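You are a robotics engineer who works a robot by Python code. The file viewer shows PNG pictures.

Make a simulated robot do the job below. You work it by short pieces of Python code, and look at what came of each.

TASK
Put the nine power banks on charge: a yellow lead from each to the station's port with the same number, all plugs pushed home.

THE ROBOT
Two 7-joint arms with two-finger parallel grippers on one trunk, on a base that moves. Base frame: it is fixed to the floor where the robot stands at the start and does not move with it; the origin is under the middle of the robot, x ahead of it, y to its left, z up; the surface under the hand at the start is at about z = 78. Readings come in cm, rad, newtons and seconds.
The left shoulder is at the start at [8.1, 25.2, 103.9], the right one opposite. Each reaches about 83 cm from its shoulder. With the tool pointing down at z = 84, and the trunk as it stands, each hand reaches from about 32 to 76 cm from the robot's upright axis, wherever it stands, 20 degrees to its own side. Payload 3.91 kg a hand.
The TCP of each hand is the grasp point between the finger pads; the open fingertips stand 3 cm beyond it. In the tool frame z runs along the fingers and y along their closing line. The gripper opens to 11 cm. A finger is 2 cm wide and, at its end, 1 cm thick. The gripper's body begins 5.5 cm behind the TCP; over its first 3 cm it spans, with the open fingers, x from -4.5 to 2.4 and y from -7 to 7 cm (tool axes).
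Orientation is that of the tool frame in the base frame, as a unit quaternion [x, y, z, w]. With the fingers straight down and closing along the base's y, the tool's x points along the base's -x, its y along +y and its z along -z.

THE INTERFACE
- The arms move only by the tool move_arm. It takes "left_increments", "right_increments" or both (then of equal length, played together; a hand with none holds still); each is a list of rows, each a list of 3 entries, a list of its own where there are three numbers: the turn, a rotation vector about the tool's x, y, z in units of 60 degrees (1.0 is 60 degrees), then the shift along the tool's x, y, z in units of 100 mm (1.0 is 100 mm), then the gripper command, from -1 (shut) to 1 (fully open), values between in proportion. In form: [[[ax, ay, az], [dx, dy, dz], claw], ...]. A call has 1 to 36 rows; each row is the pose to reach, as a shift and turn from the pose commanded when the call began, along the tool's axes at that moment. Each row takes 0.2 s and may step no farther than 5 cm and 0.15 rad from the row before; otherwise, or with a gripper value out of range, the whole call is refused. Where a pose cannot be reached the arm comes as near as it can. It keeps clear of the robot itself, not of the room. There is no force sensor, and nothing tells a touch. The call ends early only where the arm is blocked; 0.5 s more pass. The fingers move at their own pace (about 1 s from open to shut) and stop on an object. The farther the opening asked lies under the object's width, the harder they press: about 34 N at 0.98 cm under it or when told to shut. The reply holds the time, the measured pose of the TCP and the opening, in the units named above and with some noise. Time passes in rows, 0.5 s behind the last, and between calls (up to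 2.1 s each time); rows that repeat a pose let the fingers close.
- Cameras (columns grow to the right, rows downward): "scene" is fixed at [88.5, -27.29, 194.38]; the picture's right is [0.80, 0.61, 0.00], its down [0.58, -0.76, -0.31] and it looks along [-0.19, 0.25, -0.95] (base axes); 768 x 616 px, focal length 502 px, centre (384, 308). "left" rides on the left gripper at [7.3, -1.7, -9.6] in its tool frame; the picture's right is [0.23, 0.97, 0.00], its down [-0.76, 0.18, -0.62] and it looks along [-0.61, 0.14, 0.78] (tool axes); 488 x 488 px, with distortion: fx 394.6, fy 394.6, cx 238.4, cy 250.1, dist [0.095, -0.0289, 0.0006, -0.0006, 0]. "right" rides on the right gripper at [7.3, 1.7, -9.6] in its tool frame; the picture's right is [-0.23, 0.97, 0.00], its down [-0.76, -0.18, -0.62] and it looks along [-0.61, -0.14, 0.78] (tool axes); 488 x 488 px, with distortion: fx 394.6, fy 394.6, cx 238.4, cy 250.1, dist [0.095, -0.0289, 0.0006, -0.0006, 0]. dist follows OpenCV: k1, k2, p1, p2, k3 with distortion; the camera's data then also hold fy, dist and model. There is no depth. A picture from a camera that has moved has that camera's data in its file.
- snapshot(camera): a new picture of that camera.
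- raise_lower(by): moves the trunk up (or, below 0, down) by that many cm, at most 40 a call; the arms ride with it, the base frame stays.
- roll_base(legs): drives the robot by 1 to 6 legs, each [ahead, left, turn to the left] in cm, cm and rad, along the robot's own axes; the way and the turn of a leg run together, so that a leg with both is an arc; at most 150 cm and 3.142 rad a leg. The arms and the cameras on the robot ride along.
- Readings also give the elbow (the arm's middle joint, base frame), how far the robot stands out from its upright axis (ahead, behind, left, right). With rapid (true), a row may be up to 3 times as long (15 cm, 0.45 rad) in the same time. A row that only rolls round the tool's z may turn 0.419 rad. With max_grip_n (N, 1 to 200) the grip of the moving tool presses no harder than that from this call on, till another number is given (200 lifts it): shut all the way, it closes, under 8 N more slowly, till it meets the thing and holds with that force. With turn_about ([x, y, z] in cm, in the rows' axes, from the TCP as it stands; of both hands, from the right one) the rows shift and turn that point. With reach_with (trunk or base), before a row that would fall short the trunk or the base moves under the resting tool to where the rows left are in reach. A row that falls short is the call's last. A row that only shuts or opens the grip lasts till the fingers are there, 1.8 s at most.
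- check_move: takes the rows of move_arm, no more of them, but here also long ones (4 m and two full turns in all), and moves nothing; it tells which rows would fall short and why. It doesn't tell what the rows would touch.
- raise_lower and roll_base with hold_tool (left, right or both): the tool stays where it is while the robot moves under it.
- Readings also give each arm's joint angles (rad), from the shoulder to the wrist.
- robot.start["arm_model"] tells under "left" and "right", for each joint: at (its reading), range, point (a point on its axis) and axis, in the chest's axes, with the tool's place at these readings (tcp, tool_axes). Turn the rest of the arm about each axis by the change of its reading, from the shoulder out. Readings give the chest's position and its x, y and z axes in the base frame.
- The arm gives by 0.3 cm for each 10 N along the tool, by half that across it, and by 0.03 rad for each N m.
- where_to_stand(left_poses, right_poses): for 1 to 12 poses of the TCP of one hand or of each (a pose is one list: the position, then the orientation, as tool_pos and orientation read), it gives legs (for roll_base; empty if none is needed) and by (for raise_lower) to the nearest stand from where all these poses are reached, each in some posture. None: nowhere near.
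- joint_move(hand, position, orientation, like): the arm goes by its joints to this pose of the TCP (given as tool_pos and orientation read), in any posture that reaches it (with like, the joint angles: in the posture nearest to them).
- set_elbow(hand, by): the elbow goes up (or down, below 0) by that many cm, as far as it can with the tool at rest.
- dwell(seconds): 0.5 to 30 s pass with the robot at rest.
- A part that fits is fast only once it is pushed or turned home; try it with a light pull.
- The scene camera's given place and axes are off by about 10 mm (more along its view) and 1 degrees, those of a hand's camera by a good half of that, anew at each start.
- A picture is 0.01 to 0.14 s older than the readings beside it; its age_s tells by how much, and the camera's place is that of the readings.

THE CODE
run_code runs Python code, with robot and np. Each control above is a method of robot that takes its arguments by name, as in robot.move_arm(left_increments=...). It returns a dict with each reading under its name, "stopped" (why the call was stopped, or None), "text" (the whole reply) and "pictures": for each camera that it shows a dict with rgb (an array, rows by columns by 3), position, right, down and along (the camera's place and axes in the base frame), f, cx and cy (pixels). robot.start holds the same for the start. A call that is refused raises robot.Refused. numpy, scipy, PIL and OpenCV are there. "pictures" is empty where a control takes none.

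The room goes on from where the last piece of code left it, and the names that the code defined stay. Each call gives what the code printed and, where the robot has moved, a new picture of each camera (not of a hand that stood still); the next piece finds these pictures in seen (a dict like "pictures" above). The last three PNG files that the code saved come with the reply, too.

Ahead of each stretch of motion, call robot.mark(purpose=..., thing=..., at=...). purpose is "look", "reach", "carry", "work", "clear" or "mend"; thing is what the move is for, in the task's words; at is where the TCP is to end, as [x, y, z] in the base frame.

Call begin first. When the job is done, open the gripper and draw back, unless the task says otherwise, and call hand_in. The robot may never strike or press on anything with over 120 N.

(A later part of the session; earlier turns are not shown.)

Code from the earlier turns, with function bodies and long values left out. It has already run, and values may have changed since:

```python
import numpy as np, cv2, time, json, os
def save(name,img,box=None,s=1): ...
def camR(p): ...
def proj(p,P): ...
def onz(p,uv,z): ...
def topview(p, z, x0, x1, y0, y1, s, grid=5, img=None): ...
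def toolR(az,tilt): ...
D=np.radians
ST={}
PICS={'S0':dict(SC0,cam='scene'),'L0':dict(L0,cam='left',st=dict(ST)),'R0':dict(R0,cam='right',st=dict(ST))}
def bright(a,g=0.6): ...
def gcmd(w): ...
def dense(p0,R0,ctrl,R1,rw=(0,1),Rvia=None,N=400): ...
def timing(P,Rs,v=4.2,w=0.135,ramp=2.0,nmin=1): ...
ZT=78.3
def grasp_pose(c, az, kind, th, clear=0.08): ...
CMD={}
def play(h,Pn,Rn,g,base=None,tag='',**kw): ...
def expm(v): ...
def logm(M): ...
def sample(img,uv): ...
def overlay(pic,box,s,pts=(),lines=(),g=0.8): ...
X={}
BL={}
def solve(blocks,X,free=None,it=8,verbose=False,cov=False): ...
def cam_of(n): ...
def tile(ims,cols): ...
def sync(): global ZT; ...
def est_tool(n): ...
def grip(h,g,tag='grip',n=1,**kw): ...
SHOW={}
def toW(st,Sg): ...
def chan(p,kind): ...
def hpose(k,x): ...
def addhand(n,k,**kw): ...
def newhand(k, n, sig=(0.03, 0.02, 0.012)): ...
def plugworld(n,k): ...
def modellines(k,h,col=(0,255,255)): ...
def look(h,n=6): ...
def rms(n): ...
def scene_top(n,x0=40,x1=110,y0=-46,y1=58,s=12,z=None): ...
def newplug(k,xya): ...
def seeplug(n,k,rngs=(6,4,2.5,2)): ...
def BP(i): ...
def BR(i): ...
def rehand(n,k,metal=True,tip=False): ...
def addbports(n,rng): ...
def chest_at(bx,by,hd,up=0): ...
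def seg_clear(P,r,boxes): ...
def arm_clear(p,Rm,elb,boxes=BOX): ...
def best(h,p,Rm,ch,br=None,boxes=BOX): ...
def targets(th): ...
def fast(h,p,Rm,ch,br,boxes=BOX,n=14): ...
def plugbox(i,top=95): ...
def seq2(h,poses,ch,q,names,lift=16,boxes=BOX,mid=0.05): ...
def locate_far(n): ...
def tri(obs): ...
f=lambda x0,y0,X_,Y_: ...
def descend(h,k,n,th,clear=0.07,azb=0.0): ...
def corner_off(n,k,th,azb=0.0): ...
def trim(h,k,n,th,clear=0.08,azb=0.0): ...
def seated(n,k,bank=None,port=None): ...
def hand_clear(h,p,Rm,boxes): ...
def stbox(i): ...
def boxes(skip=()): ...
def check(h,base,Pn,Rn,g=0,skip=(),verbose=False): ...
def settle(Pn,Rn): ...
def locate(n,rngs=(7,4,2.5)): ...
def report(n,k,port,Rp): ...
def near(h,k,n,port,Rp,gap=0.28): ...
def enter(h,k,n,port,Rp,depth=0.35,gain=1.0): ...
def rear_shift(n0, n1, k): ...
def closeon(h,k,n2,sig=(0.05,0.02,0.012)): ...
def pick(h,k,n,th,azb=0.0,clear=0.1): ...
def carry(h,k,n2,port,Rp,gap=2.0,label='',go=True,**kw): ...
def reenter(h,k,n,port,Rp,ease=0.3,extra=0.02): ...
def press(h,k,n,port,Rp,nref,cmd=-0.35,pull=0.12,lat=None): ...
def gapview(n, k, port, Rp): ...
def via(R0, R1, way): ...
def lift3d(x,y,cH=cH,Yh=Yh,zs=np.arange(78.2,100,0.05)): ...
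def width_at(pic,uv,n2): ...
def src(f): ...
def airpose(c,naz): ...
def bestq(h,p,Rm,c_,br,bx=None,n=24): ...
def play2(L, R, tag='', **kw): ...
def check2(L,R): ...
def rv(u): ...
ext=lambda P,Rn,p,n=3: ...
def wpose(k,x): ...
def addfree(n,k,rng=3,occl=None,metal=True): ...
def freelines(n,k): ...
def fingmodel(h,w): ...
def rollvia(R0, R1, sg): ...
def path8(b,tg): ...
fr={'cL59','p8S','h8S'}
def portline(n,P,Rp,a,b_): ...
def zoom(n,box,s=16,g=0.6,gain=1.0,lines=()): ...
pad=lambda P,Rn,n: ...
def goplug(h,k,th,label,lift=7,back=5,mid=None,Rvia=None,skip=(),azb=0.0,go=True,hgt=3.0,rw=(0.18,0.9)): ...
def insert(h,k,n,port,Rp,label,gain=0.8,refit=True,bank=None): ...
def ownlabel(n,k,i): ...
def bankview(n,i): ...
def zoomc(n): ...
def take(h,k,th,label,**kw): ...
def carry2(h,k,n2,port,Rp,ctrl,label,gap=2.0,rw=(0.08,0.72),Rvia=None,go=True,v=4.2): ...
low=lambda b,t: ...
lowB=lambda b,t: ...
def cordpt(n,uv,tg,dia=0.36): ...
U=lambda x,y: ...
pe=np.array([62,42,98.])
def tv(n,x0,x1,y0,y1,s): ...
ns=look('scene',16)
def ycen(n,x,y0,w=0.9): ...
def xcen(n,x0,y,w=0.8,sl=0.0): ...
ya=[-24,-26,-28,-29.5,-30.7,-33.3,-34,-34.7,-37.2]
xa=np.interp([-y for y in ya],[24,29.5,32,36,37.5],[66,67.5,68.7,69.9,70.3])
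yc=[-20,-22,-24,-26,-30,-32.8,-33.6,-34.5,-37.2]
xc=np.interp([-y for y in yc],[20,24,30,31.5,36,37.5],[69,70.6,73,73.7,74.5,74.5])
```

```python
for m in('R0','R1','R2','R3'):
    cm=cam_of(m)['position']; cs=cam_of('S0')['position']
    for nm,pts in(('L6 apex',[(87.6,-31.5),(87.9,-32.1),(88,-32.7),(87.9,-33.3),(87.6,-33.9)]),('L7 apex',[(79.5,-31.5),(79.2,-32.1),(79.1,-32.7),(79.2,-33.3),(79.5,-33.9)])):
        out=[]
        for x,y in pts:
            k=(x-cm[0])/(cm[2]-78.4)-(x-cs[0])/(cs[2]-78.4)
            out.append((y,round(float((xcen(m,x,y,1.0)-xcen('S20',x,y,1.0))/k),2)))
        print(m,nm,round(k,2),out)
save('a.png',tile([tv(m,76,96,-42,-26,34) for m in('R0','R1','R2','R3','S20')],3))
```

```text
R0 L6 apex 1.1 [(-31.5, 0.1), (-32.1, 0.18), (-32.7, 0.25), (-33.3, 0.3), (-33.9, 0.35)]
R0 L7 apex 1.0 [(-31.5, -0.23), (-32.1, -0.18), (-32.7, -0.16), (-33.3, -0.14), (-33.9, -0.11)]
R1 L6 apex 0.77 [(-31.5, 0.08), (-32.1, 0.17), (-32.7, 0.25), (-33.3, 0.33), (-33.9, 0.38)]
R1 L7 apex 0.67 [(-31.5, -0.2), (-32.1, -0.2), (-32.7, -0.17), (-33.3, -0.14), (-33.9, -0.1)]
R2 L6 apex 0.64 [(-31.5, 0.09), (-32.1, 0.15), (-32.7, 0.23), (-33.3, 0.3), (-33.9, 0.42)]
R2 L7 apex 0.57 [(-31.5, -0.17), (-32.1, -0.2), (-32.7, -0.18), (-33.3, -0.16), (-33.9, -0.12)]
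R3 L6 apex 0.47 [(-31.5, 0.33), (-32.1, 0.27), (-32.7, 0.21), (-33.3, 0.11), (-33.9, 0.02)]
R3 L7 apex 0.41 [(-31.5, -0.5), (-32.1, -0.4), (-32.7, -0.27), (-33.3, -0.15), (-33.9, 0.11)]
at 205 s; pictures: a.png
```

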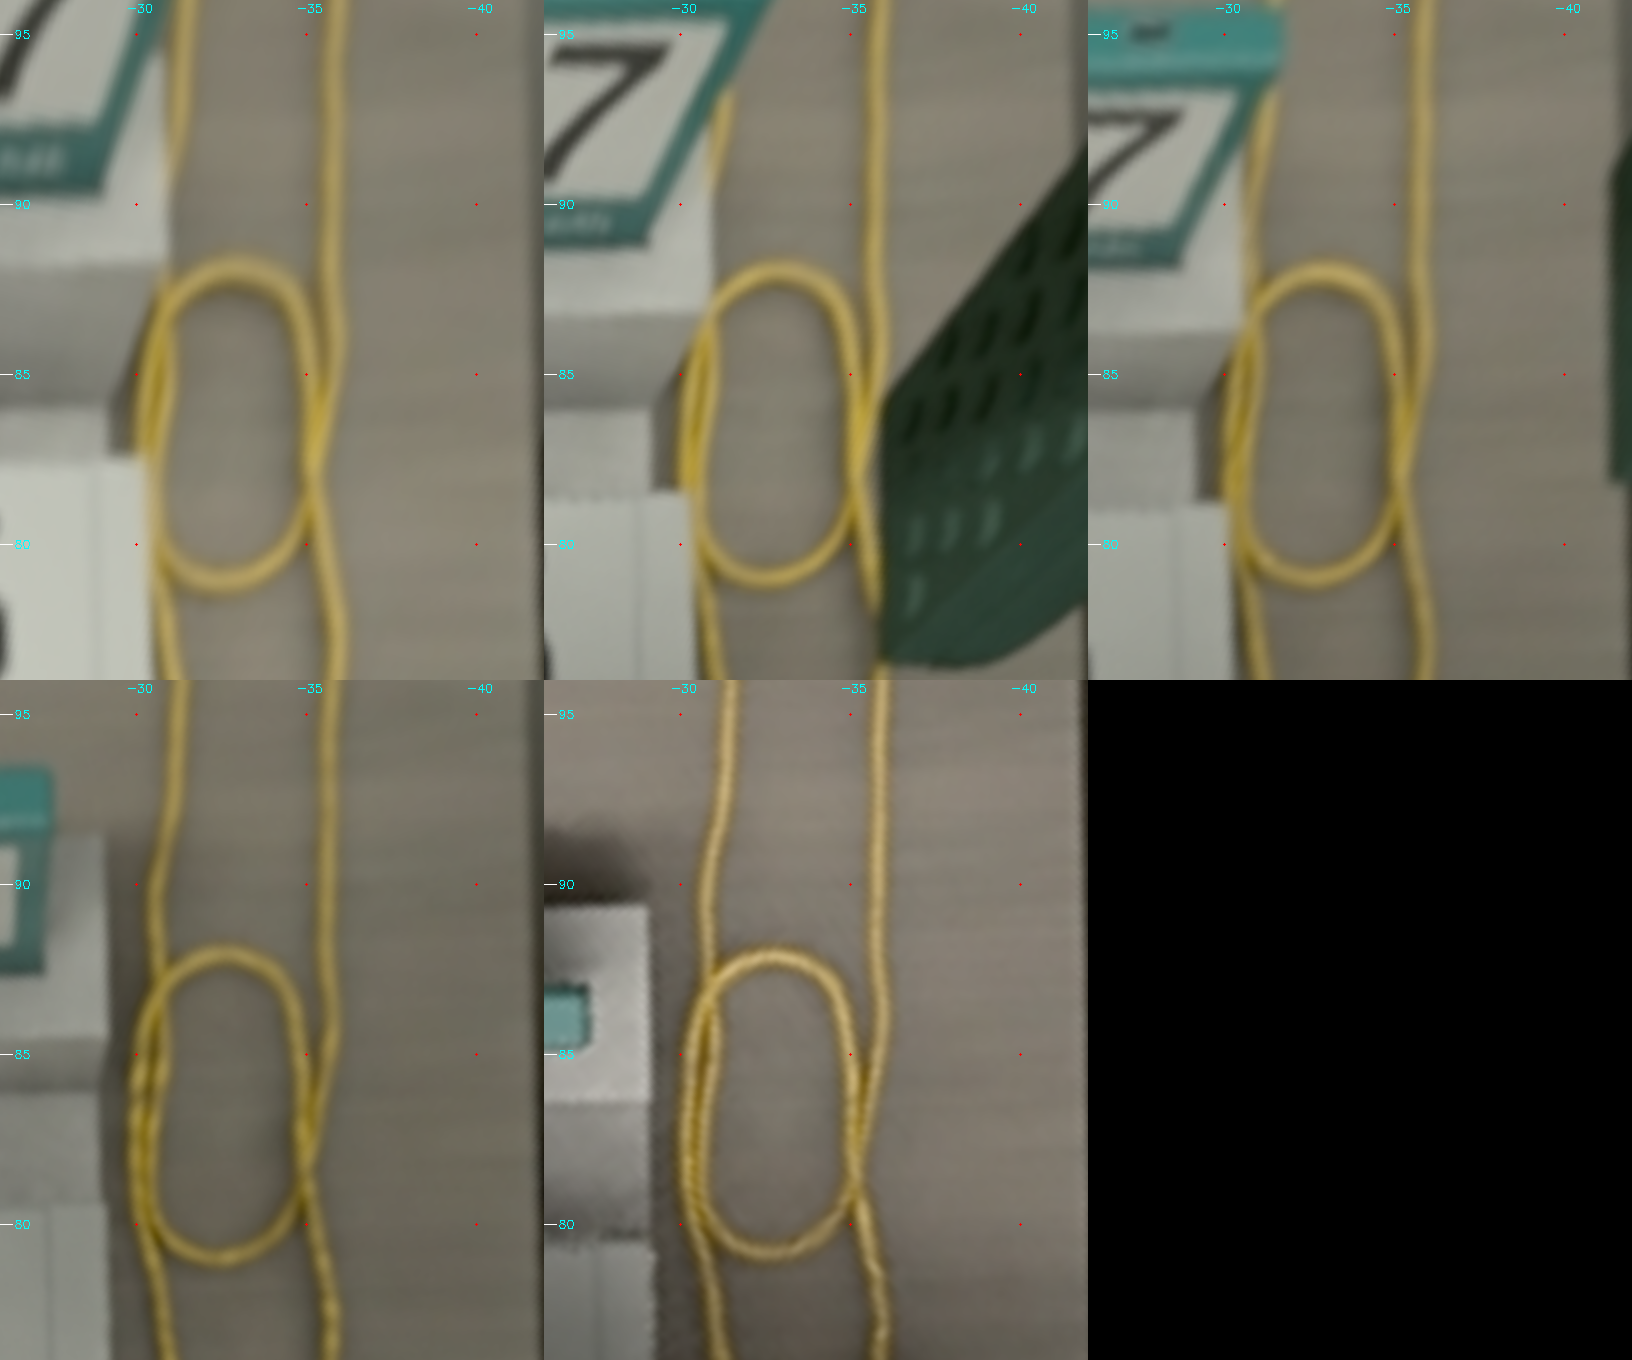

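```python
sync(); pg,Rg=grasp_pose(X['p5C'][:2],X['p5C'][2],'C',D(50),0); b=est_tool('R12')
robot.mark(purpose='reach',thing="small plug of the lead that is woven round its neighbour",at=[float(v) for v in pg])
Pn,Rn=timing(*dense(b[0],b[1],[pg+[0,0,3],pg+[0,0,2.2]],Rg),v=2.5)
play('right',Pn,Rn,gcmd(2.6),base=b,tag='pre5C')
n=look('right'); seeplug(n,'5C',rngs=(9,6,4,2.5,2))
if rms(n)['plug']<1.0: n2=pick('right','5C',n,D(50),clear=0.1)
```

```text
pre5C rows 4 t 205.8 pos [ 68.24 -17.72  83.13] err [-0.12  0.2   0.04] rot [ 0.004  0.004 -0.008] w 2.59 q [1.325, 0.969, -1.168, 1.705, -1.091, 1.248, -1.489] chest [30.3, 3.05, 114.72]
R13 5C [ 67.561 -15.903] az 111.8 60 {'rd': 0.73, 'plug': 0.37}
down5C rows 5 t 207.1 pos [ 68.37 -17.87  80.97] err [ 0.05 -0.07 -0.02] rot [-0.005 -0.001  0.007] w 2.59 q [1.3, 0.942, -1.18, 1.658, -1.114, 1.241, -1.534] chest [30.31, 3.07, 114.72]
R14 5C [ 67.561 -15.903] az 111.6 69 {'rd': 0.8, 'plug': 0.51}
corner off (along, across, up) [-0.015 -0.042  0.107] rot [-0.004 -0.001  0.01 ] elbow [48.36, -47.23, 100.04]
shut5C t 207.7 w 1.17 [68.37, -17.87, 80.96]
raw in-hand [-0.563 -0.039  3.155] [-0.001  0.    -0.01 ]
in hand [ 0.011  0.004 -0.    -0.     0.004  0.002] [-0.557 -0.004  3.163] {'hand': 0.45}
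at 208 s; pictures: scene, right, a.png
```

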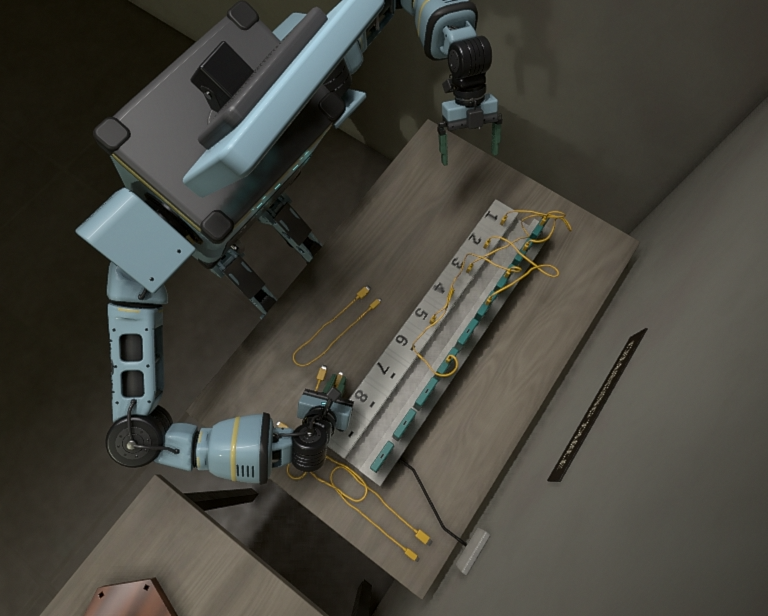

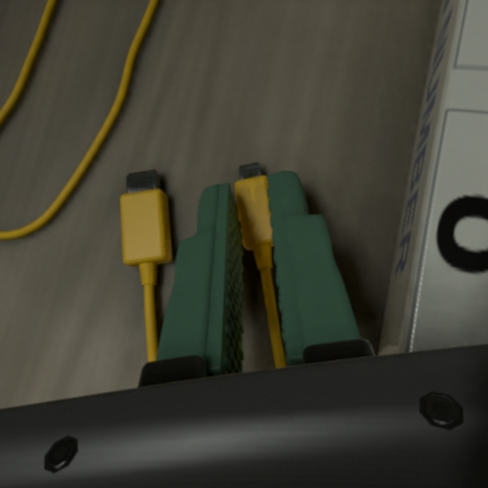

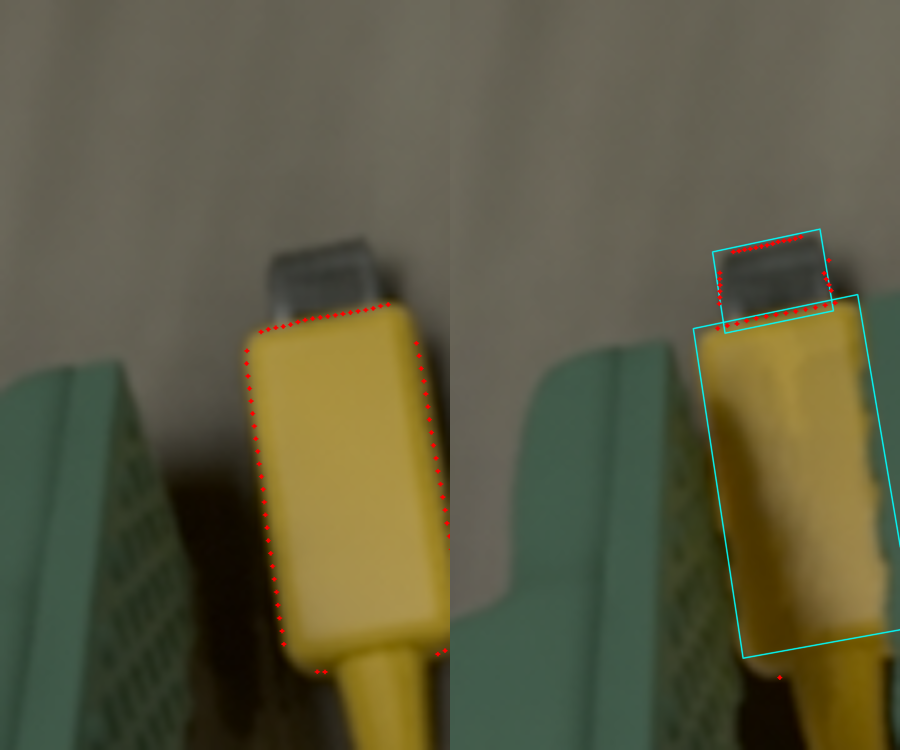

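```python
from scipy.interpolate import CubicSpline
b=est_tool(n2); t5,R5=hpose('5C',X['h5C']); c0=b[0]+b[1]@t5
K=np.array([[c0[0],c0[1],c0[2],111.6],[68.5,-16.6,82.5,106],[74,-19.5,88.5,85],[82.5,-26,94,52],[91.3,-32,90.5,22],[97,-37.5,83.5,5],[98.6,-38.7,80.8,1]])
s=np.r_[0,np.cumsum(np.linalg.norm(np.diff(K[:,:3],axis=0),axis=1))]; sp=CubicSpline(s,K,bc_type='natural')(np.linspace(0,s[-1],400))
Rd=np.array([toolR(D(a),D(50)) for a in sp[:,3]]); Pd=sp[:,:3]-Rd@t5; Pd+=(b[0]-Pd[0])*np.linspace(1,0,400)[:,None]
Pn,Rn=settle(*timing(Pd,Rd,v=3.4)); print(Pn.round(1)[::2])
if check('right',b,Pn,Rn,-1):
    robot.mark(purpose='carry',thing="small plug of the woven lead, laid aside to free the lead under it",at=[float(v) for v in Pn[-1]-[0,0,2]])
    play('right',Pn,Rn,-1,base=b,tag='unweave')
    ns=look('scene',6); n=look('right'); save('a.png',scene_top(ns,55,110,-48,-8,22))
```

```text
[[ 68.5 -17.9  81.8]
 [ 70.1 -19.2  86.9]
 [ 73.5 -21.3  90.6]
 [ 76.8 -23.9  93.9]
 [ 80.  -26.7  96.2]
 [ 83.7 -29.2  96.2]
 [ 87.7 -31.6  94.3]
 [ 91.7 -34.8  90.6]
 [ 95.  -37.7  85.9]
 [ 96.5 -38.7  83.3]]
rows 20 sim err 0.00 margins [1.41 1.26 1.38 0.68 0.55 0.78 1.5 ] end q [ 1.47  0.86 -1.19  1.22 -2.31  0.58  0.55] elbow [ 53. -46. 102.]
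 clear arm 6.1 (row 0) hand 0.4 (row 0) tips [0, 2, 3, 4, 6, 7, 6, 5, 4, 3, 3, 2, 3, 5, 7, 7, 4, 2, 2, 2]
  every row is in reach
at 208 s; pictures: scene
```

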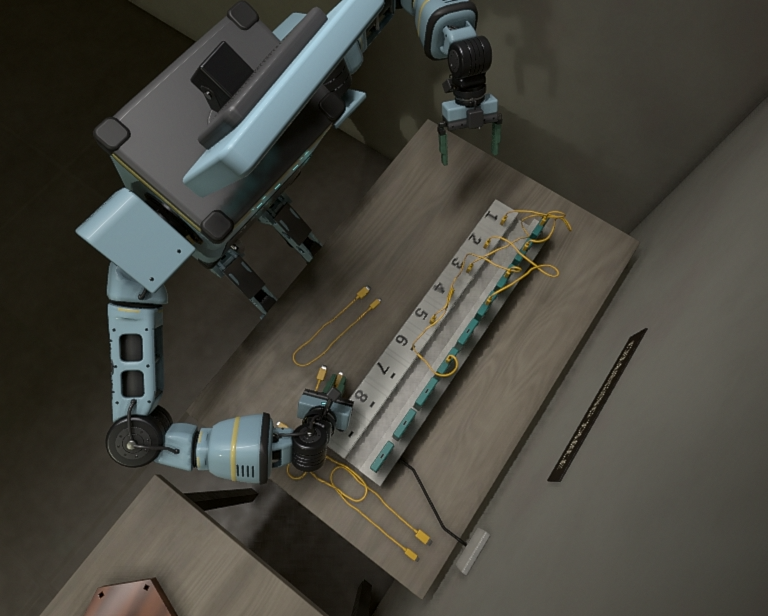

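```python
hc=[round(hand_clear('right',p,Rm,boxes()),1) for p,Rm in zip(Pn,Rn)]; print(hc)
if min(hc[1:])>0.8:
    robot.mark(purpose='carry',thing="small plug of the woven lead, laid aside to free the lead under it",at=[float(v) for v in Pn[-1]-[0,0,2]])
    play('right',Pn,Rn,-1,base=b,tag='unweave')
    ns=look('scene',6); n=look('right'); save('a.png',scene_top(ns,55,110,-48,-8,22))
```

```text
[np.float64(0.4), np.float64(2.7), np.float64(5.5), np.float64(5.2), np.float64(4.7), np.float64(5.5), np.float64(7.3), np.float64(9.3), np.float64(10.7), np.float64(11.1), np.float64(10.7), np.float64(9.4), np.float64(7.4), np.float64(4.8), np.float64(2.8), np.float64(2.9), np.float64(3.9), np.float64(4.3), np.float64(4.1), np.float64(4.1)]
unweave rows 20 t 212.0 pos [ 96.22 -39.06  82.97] err [-0.32 -0.32 -0.29] rot [ 0.007  0.001 -0.005] w 1.17 q [1.44, 0.857, -1.154, 1.222, -2.316, 0.583, 0.543] chest [30.29, 2.95, 114.78]
at 212 s; pictures: scene, right, a.png
```

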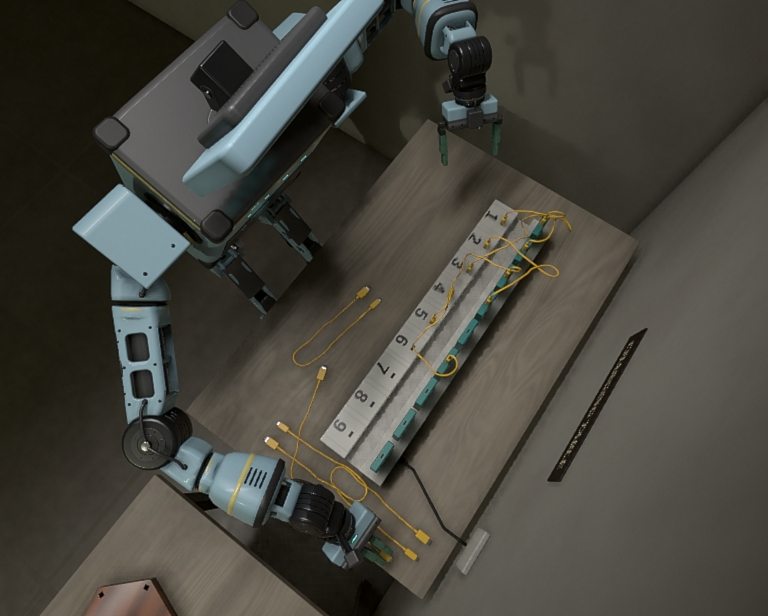

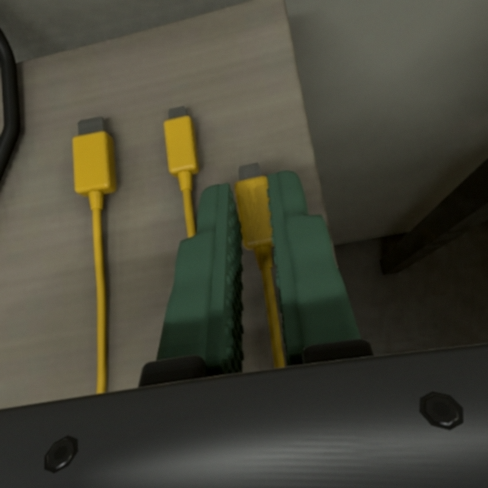

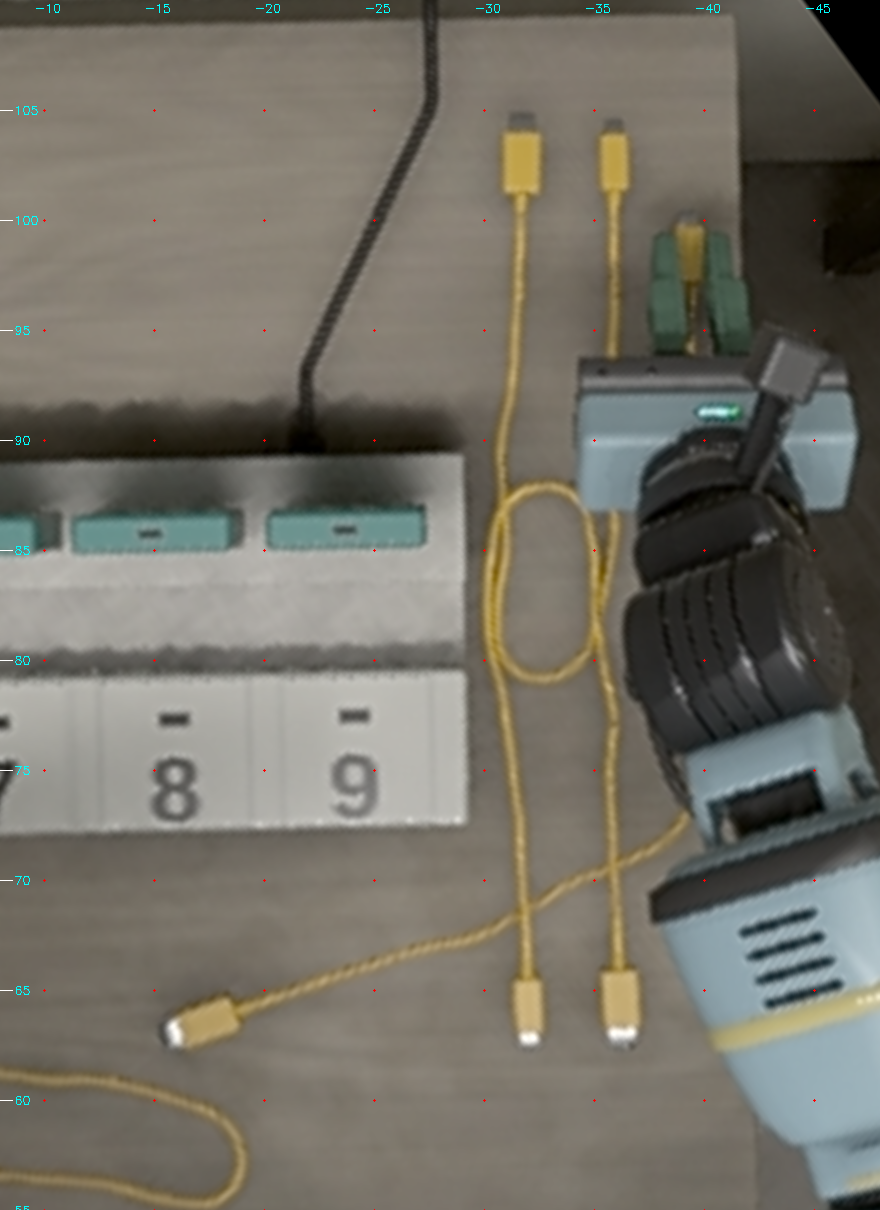

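```python
print(n); 
for k in('7A','7C'): seeplug(n,k,rngs=(6,4,2.5,2))
fr={'c'+n,'p7A','p7C'}; solve([q for q in BL.values() if fr&set(q[0])],X,free=fr)
b=est_tool(n); Rg=toolR(D(2),D(50)); cL=np.array([99.4,-38.7,ZT+X['dC'][2]/2+0.08]); pe=cL-Rg@t5; print(b[0],pe)
Pn,Rn=timing(*dense(b[0],b[1],[pe+[0,0,1.3],pe],Rg),v=1.3); Pn,Rn=settle(Pn,Rn)
robot.mark(purpose='carry',thing="small plug of the woven lead, laid aside to free the lead under it",at=[float(v) for v in pe])
play('right',Pn,Rn,-1,base=b,tag='lay5C')
n=look('right')
for k in('7A','7C'): seeplug(n,k,rngs=(6,4,2.5,2))
print('plug centre',plugworld(n,'5C')[0],'flat at',ZT+X['dC'][2]/2)
```

```text
R16
no fit R16 7A
no fit R16 7A
Traceback (most recent call last):
  File "code152", line 2, in <module>
    for k in('7A','7C'): seeplug(n,k,rngs=(6,4,2.5,2))
                         ~~~~~~~^^^^^^^^^^^^^^^^^^^^^^
  File "code34", line 6, in seeplug
    print(n,k,X['p'+k][:2],'az %.1f'%np.degrees(X['p'+k][2]),len(o[1]),rms(n)); SHOW['plug',n]=o[1][:,1:3]; return o
                                                                 ~^^^
TypeError: 'NoneType' object is not subscriptable
at 212 s; pictures: none, as the robot has not moved
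```

```python
print(X['p7A'],X['p7C'])
c=cam_of(n)
for k,uv in(('7A',(95,162)),('7C',(182,146))):
    P=onz(c,uv,78.8)[0]; newplug(k,[P[0],P[1],0.0]); seeplug(n,k,rngs=(6,4,2.5,2))
fr={'c'+n,'p7A','p7C'}; solve([q for q in BL.values() if fr&set(q[0])],X,free=fr)
b=est_tool(n); Rg=toolR(D(2),D(50)); cL=np.array([99.4,-38.7,ZT+X['dC'][2]/2+0.1]); pe=cL-Rg@t5; print(b[0],pe)
Pn,Rn=timing(*dense(b[0],b[1],[pe+[0,0,1.3],pe],Rg),v=1.3); Pn,Rn=settle(Pn,Rn)
robot.mark(purpose='carry',thing="small plug of the woven lead, laid aside to free the lead under it",at=[float(v) for v in pe])
play('right',Pn,Rn,-1,base=b,tag='lay5C')
n=look('right')
for k in('7A','7C'): seeplug(n,k,rngs=(6,4,2.5,2))
print('plug centre',plugworld(n,'5C')[0],'flat at',ZT+X['dC'][2]/2)
```

```text
[101.5 -30.    0. ] [101.5 -34.    0. ]
R16 7A [102.621 -31.637] az -0.9 72 {'rd': 0.69, 'plug': 0.27}
R16 7C [102.655 -35.802] az 0.7 58 {'rd': 0.69, 'plug': 0.71}
[ 96.285 -39.001  83.084] [ 97.336 -38.777  81.097]
lay5C rows 5 t 213.1 pos [ 97.46 -38.89  81.21] err [ 0.12 -0.11  0.11] rot [-0.004  0.001 -0.003] w 1.17 q [1.443, 0.796, -1.169, 1.112, -2.278, 0.531, 0.463] chest [30.29, 2.94, 114.78]
R17 7A [102.642 -31.619] az -0.9 80 {'rd': 0.95, 'plug': 0.29}
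R17 7C [102.675 -35.789] az 0.6 64 {'rd': 0.93, 'plug': 0.94}
plug centre [ 99.493 -38.644  78.796] flat at 78.53730886873593
at 213 s; pictures: scene, right
```

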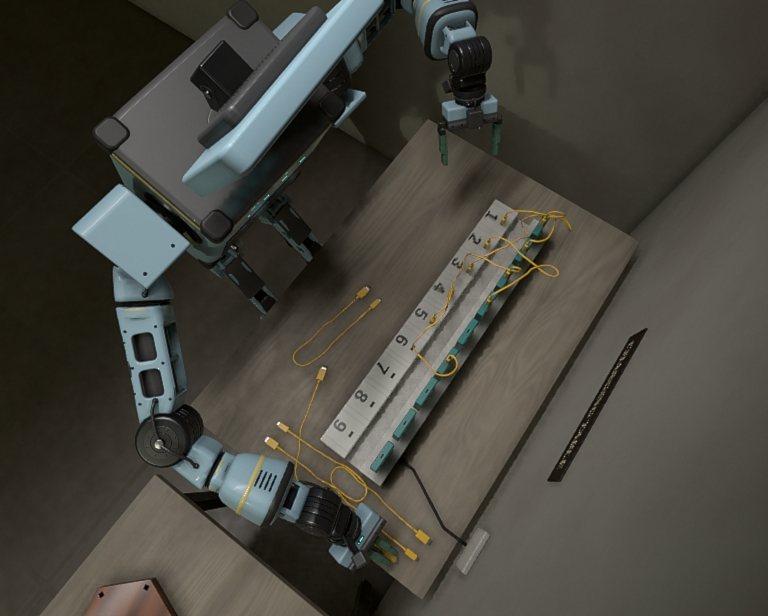

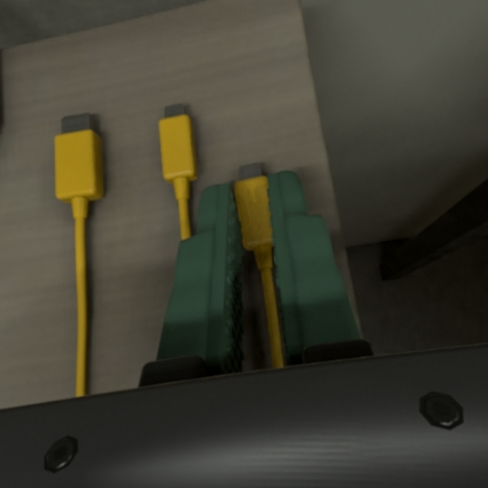

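```python
p0,R0=CMD['right']; d=np.array([0,0,-0.2])
play('right',np.array([p0+d]*3),np.array([R0]*3),[-1,-1,gcmd(2.2)],base=(p0,R0),tag='release5C')
n=look('right'); 
for key in[('tie','5C')]+[q for q in BL if q[0]=='hand' and 'h5C' in BL[q][0]]: BL.pop(key,None)
newplug('5C',[99.5,-38.65,D(2)]); seeplug(n,'5C')
save('a.png',overlay(PICS[n],(180,130,340,330),4,[(SHOW['plug',n],(255,0,0))]))
print(X['p6C'],X['p6A'])
for th in(45,40): goplug('right','6C',D(th),'',lift=8,back=4,mid=[84,-42,100],Rvia=lambda a,b:via(a,b,1),go=False,rw=(0.1,0.92))
```

```text
release5C rows 3 t 214.0 pos [ 97.35 -38.79  80.9 ] err [ 0.01 -0.01  0.  ] rot [-0.003  0.001  0.005] w 2.18 q [1.445, 0.792, -1.175, 1.098, -2.253, 0.518, 0.435] chest [30.29, 2.94, 114.78]
no fit R18 5C
no fit R18 5C
Traceback (most recent call last):
  File "code154", line 5, in <module>
    newplug('5C',[99.5,-38.65,D(2)]); seeplug(n,'5C')
                                      ~~~~~~~^^^^^^^^
  File "code34", line 6, in seeplug
    print(n,k,X['p'+k][:2],'az %.1f'%np.degrees(X['p'+k][2]),len(o[1]),rms(n)); SHOW['plug',n]=o[1][:,1:3]; return o
                                                                 ~^^^
TypeError: 'NoneType' object is not subscriptable
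at 214 s; pictures: scene, right
```

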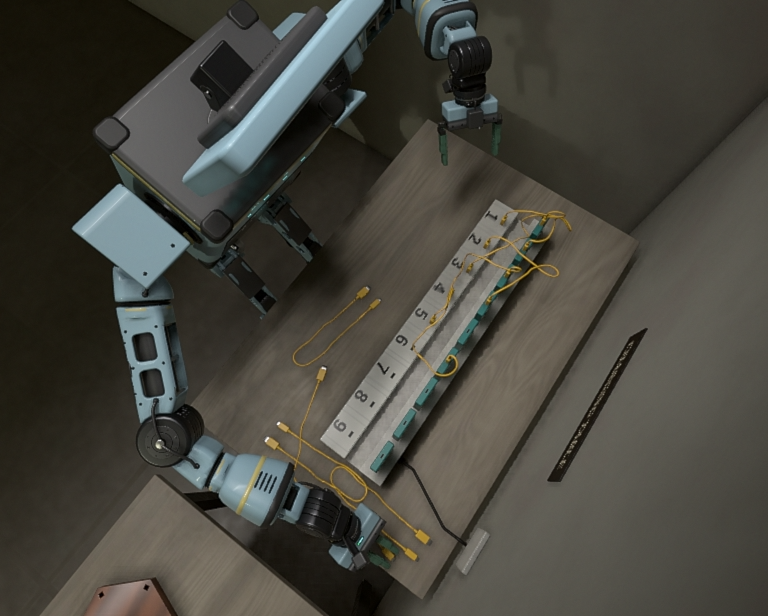

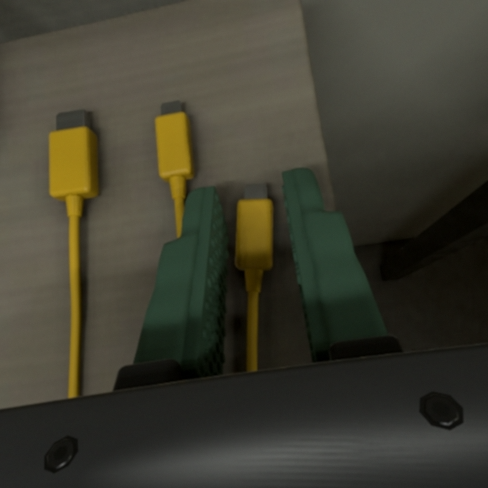

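```python
def guess(n,k,uvf,uvr):
    c=cam_of(n); a,b_=onz(c,[uvf,uvr],78.85); m=(a+b_)/2; newplug(k,[m[0],m[1],np.arctan2(a[1]-b_[1],a[0]-b_[0])]); return seeplug(n,k)
guess(n,'5C',(255,199),(254,267))
print(X['p6C'],X['p6A'])
for th in(45,40): goplug('right','6C',D(th),'',lift=8,back=4,mid=[84,-42,100],Rvia=lambda a,b:via(a,b,1),go=False,rw=(0.1,0.92))
```

```text
R18 5C [ 98.67  -38.458] az -7.5 71 {'rd': 1.05, 'plug': 0.45}
[ 64.365 -32.02    3.162] [ 64.623 -36.212   3.175]
rows 28 sim err 0.00 margins [1.27 1.2  1.01 1.02 0.57 0.   0.48] end q [ 1.69  0.89 -1.56  1.48 -1.33  1.96 -2.52] elbow [ 54. -46. 106.]
 clear arm 3.6 (row 27) hand 2.8 (row 0) tips [-1, 0, 2, 4, 5, 7, 8, 8, 9, 8, 7, 6, 6, 6, 7, 8, 9, 9, 9, 8, 8, 7, 7, 7, 6, 5, 3, 2]
  every row is in reach
[[ 97.3 -38.8  80.9]
 [ 96.6 -38.8  81.6]
 [ 95.1 -38.9  83.7]
 [ 94.  -39.   85.3]
 [ 92.9 -39.   86.7]
 [ 91.8 -39.   88. ]
 [ 90.6 -39.   89. ]
 [ 89.4 -38.9  90. ]
 [ 88.1 -38.8  90.8]
 [ 86.8 -38.6  91.5]
 [ 85.5 -38.4  92. ]
 [ 84.2 -38.2  92.5]
 [ 82.8 -37.9  92.8]
 [ 81.4 -37.6  93. ]
 [ 80.  -37.2  93.1]
 [ 78.5 -36.8  93.1]
 [ 77.1 -36.4  93. ]
 [ 75.7 -35.9  92.8]
 [ 74.3 -35.5  92.4]
 [ 73.  -35.   92. ]
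 [ 71.7 -34.5  91.4]
 [ 70.4 -34.   90.7]
 [ 69.3 -33.5  89.9]
 [ 68.2 -33.   89. ]
 [ 67.3 -32.6  87.9]
 [ 66.6 -32.2  86.6]
 [ 66.2 -32.   85. ]
 [ 66.2 -32.   84. ]]
not moved
rows 28 sim err 0.00 margins [1.29 1.2  1.07 0.93 0.57 0.04 0.51] end q [ 1.67  0.93 -1.5   1.57 -1.38  1.92 -2.49] elbow [ 53. -47. 106.]
 clear arm 5.3 (row 27) hand 2.8 (row 0) tips [-1, 0, 2, 4, 5, 6, 8, 8, 9, 8, 7, 6, 6, 6, 7, 8, 9, 9, 9, 8, 8, 7, 7, 7, 6, 5, 3, 2]
  every row is in reach
[[ 97.3 -38.8  80.9]
 [ 96.6 -38.8  81.6]
 [ 95.1 -38.9  83.7]
 [ 94.  -39.   85.3]
 [ 92.9 -39.   86.7]
 [ 91.7 -39.   88. ]
 [ 90.6 -39.   89. ]
 [ 89.4 -38.9  90. ]
 [ 88.1 -38.8  90.8]
 [ 86.8 -38.6  91.5]
 [ 85.5 -38.4  92. ]
 [ 84.1 -38.2  92.5]
 [ 82.7 -37.9  92.8]
 [ 81.3 -37.6  93. ]
 [ 79.9 -37.2  93.2]
 [ 78.4 -36.8  93.2]
 [ 77.  -36.4  93. ]
 [ 75.6 -35.9  92.8]
 [ 74.2 -35.5  92.5]
 [ 72.8 -35.   92.1]
 [ 71.5 -34.5  91.5]
 [ 70.2 -34.   90.8]
 [ 69.  -33.5  90. ]
 [ 68.  -33.   89.1]
 [ 67.1 -32.6  88. ]
 [ 66.4 -32.2  86.7]
 [ 66.  -32.   85.2]
 [ 65.9 -32.   84.1]]
not moved
at 214 s; pictures: scene
```

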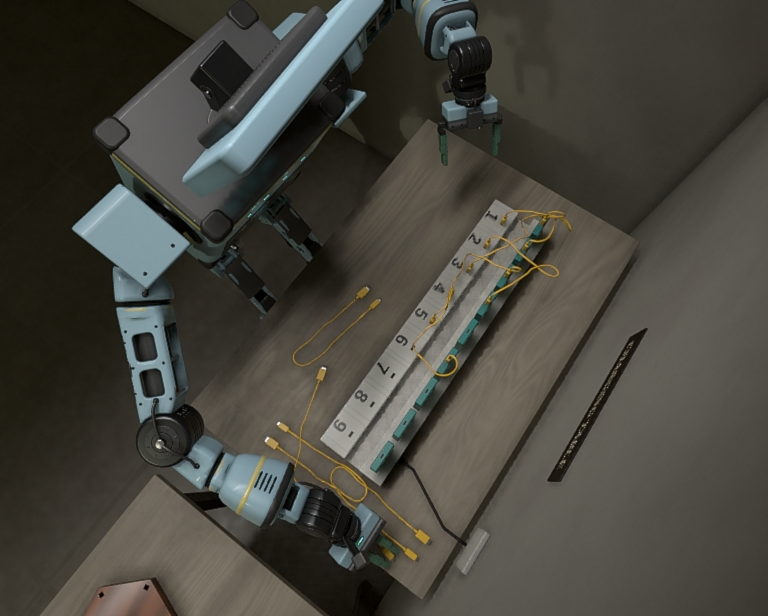

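```python
def viad(R0,R1,way,dip):
    def azth(Rm):
        y=Rm[:,1]; az=np.arctan2(y[0],-y[1]); d=np.array([np.cos(az),np.sin(az),0]); return az,np.arctan2(Rm[:,2]@d,-Rm[2,2])
    a0,t0=azth(R0); a1,t1=azth(R1); da=(a1-a0)%(2*np.pi); da=da if way>0 else da-2*np.pi
    e0=logm(toolR(a0,t0).T@R0); e1=logm(toolR(a1,t1).T@R1)
    return lambda u:toolR(a0+da*u,t0+(t1-t0)*u-dip*np.sin(np.pi*u**1.6))@expm(e0*(1-u)+e1*u)
sync(); pg,Rg=grasp_pose(X['p6C'][:2],X['p6C'][2],'C',D(40),0); b=CMD['right']; p0,R0=b
Pn,Rn=timing(*dense(p0,R0,[p0-4*R0[:,2]+[0,0,3],np.array([86,-42,95.]),pg+[2,-3,11],pg+[0,0,5],pg+[0,0,3]],Rg,(0.08,0.95),viad(R0,Rg,1,D(12))),w=0.147,ramp=1.5)
g=np.interp(np.arange(len(Pn)),[0,3,6],[gcmd(2.2),gcmd(2.2),gcmd(2.6)])
if check('right',b,Pn,Rn,g):
    robot.mark(purpose='reach',thing="small plug of the lead for power bank 6",at=[float(v) for v in pg])
    play('right',Pn,Rn,g,base=b,tag='pre6C')
    n=look('right'); ns=look('scene',6); seeplug(n,'6C',rngs=(9,6,4,2.5,2)); save('a.png',scene_top(ns,55,110,-48,-8,22))
```

```text
rows 24 sim err 0.00 margins [1.32 1.24 1.09 0.93 0.57 0.07 0.52] end q [ 1.65  0.93 -1.47  1.57 -1.39  1.93 -2.49] elbow [ 52. -47. 106.]
 clear arm 5.3 (row 23) hand 3.8 (row 0) tips [1, 3, 5, 6, 7, 7, 8, 7, 7, 7, 7, 7, 7, 7, 6, 6, 6, 6, 6, 5, 5, 4, 3, 2]
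  every row is in reach
pre6C rows 24 t 219.4 pos [ 66.2  -32.09  84.39] err [ 0.29 -0.1   0.25] rot [-0.004 -0.     0.003] w 2.66 q [1.749, 0.929, -1.616, 1.555, -1.339, 1.873, -2.51] chest [30.31, 2.95, 114.89]
R19 6C [ 64.295 -31.988] az 183.2 58 {'rd': 0.74, 'plug': 0.56}
at 219 s; pictures: scene, right, a.png
```

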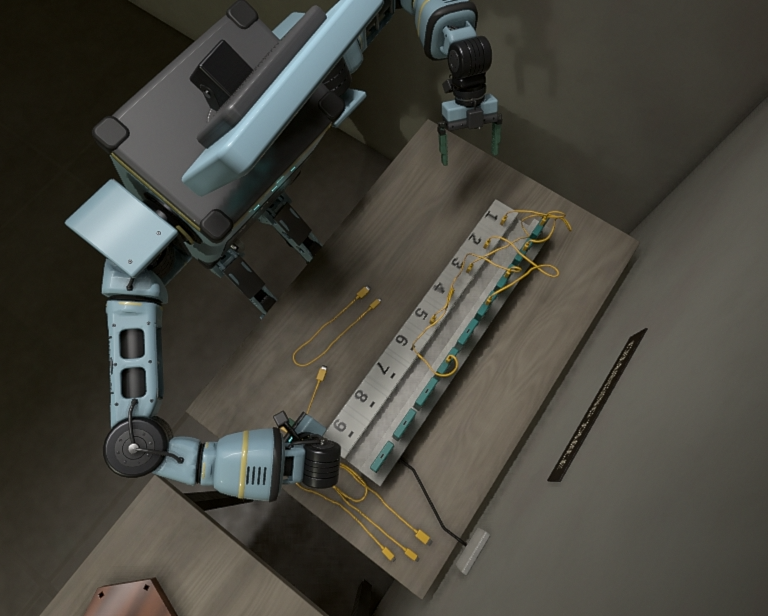

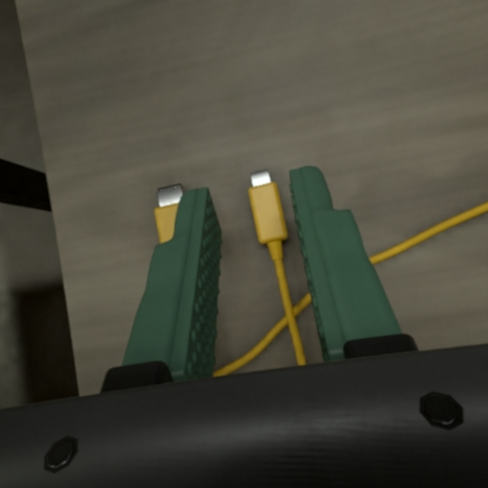

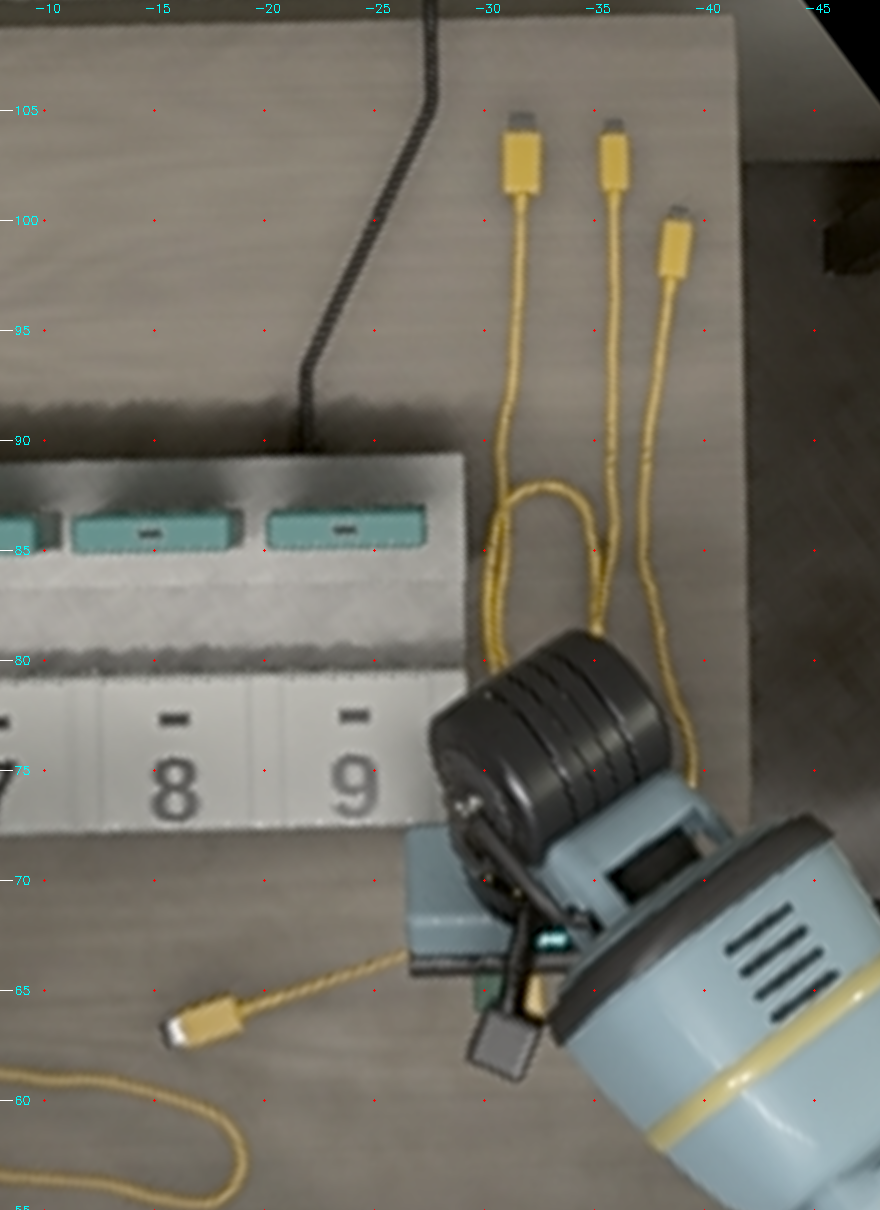

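```python
def closeon(h,k,n2,sig=(0.05,0.02,0.012)):
    grip(h,-1,'shut'+k); n3=look(h); del BL['rd',n3]; newhand(k,n2,sig)
    fr={'c'+n2,'p'+k,'h'+k}
    for rng in(6,3,2):
        addhand(n3,k,rng=rng); solve([q for q in BL.values() if fr&set(q[0])],X,free=fr)
    print('in hand',X['h'+k],hpose(k,X['h'+k])[0],rms(n3))
    box=(205,115,295,265) if h=='left' else (210,130,300,280)
    save('c.png',tile([overlay(PICS[n2],box,5,[(SHOW['plug',n2],(255,0,0))]),overlay(PICS[n3],box,5,[(SHOW['hand',n3],(255,0,0))],modellines(k,h))],2)); return n3
n2=pick('right','6C',n,D(40),clear=0.1)
if 'h6C' in X and 1.05<ST['right_width']<1.3:
    n=carry2('right','6C',n2,BP(8),BR(8),lambda b,t:[b+[0,0,13],t+[-11,-2,6],t+[-2,0,4],t],"small plug of the lead to power bank 6",gap=2.0,rw=(0.08,0.88))
```

```text
down6C rows 6 t 221.1 pos [ 65.86 -31.73  81.1 ] err [ 0.02  0.17 -0.14] rot [-0.004  0.    -0.002] w 2.66 q [1.696, 0.895, -1.63, 1.525, -1.388, 1.826, -2.546] chest [30.32, 2.96, 114.89]
R20 6C [ 64.295 -31.983] az 183.3 73 {'rd': 1.05, 'plug': 0.4}
corner off (along, across, up) [ 0.05  -0.11   0.011] rot [-0.002 -0.    -0.004] elbow [53.67, -46.47, 106.51]
shut6C t 221.6 w 1.18 [65.87, -31.72, 81.1]
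raw in-hand [-0.533 -0.111  2.962] [-0.002 -0.     0.004]
in hand [ 0.068 -0.009  0.005  0.001 -0.    -0.001] [-0.477  0.009  3.002] {'hand': 0.5}
rows 17 sim err 0.00 margins [0.91 1.21 0.93 0.36 0.29 0.13 0.47] end q [ 1.92  0.81 -1.63  2.07 -2.57  1.26 -1.72] elbow [ 57. -45. 111.]
 clear arm 3.7 (row 0) hand 2.1 (row 0) tips [0, 3, 7, 7, 8, 9, 10, 10, 10, 9, 7, 6, 4, 3, 2, 1, 1]
  every row is in reach
tip path [[73.5, -21.4, 93.5], [75.4, -20.2, 94.0], [77.3, -19.1, 94.4], [79.3, -18.1, 94.6], [81.3, -17.2, 94.6], [83.5, -16.5, 94.2], [85.5, -16.1, 93.0], [86.1, -16.0, 92.2], [86.1, -16.0, 92.2]]
carry6C rows 17 t 225.4 pos [ 83.56 -15.92  95.54] err [ 0.1   0.15 -0.12] rot [ 0.004 -0.     0.002] w 1.18 q [1.831, 0.812, -1.531, 2.065, -2.592, 1.283, -1.778] chest [30.32, 2.95, 114.88]
([47, 33], [25, 0, 21])
slip [-0.001  0.     0.003 -0.     0.     0.006]
R22 offset [0.083 0.106 1.877] tilt [0.003 0.001 0.004] {'rd': 0.76, 'lab8': 0.16, 'lab9': 0.13, 'bpe7': 0.15, 'bpe9': 0.18}
at 226 s; pictures: scene, right, c.png, a.png
```

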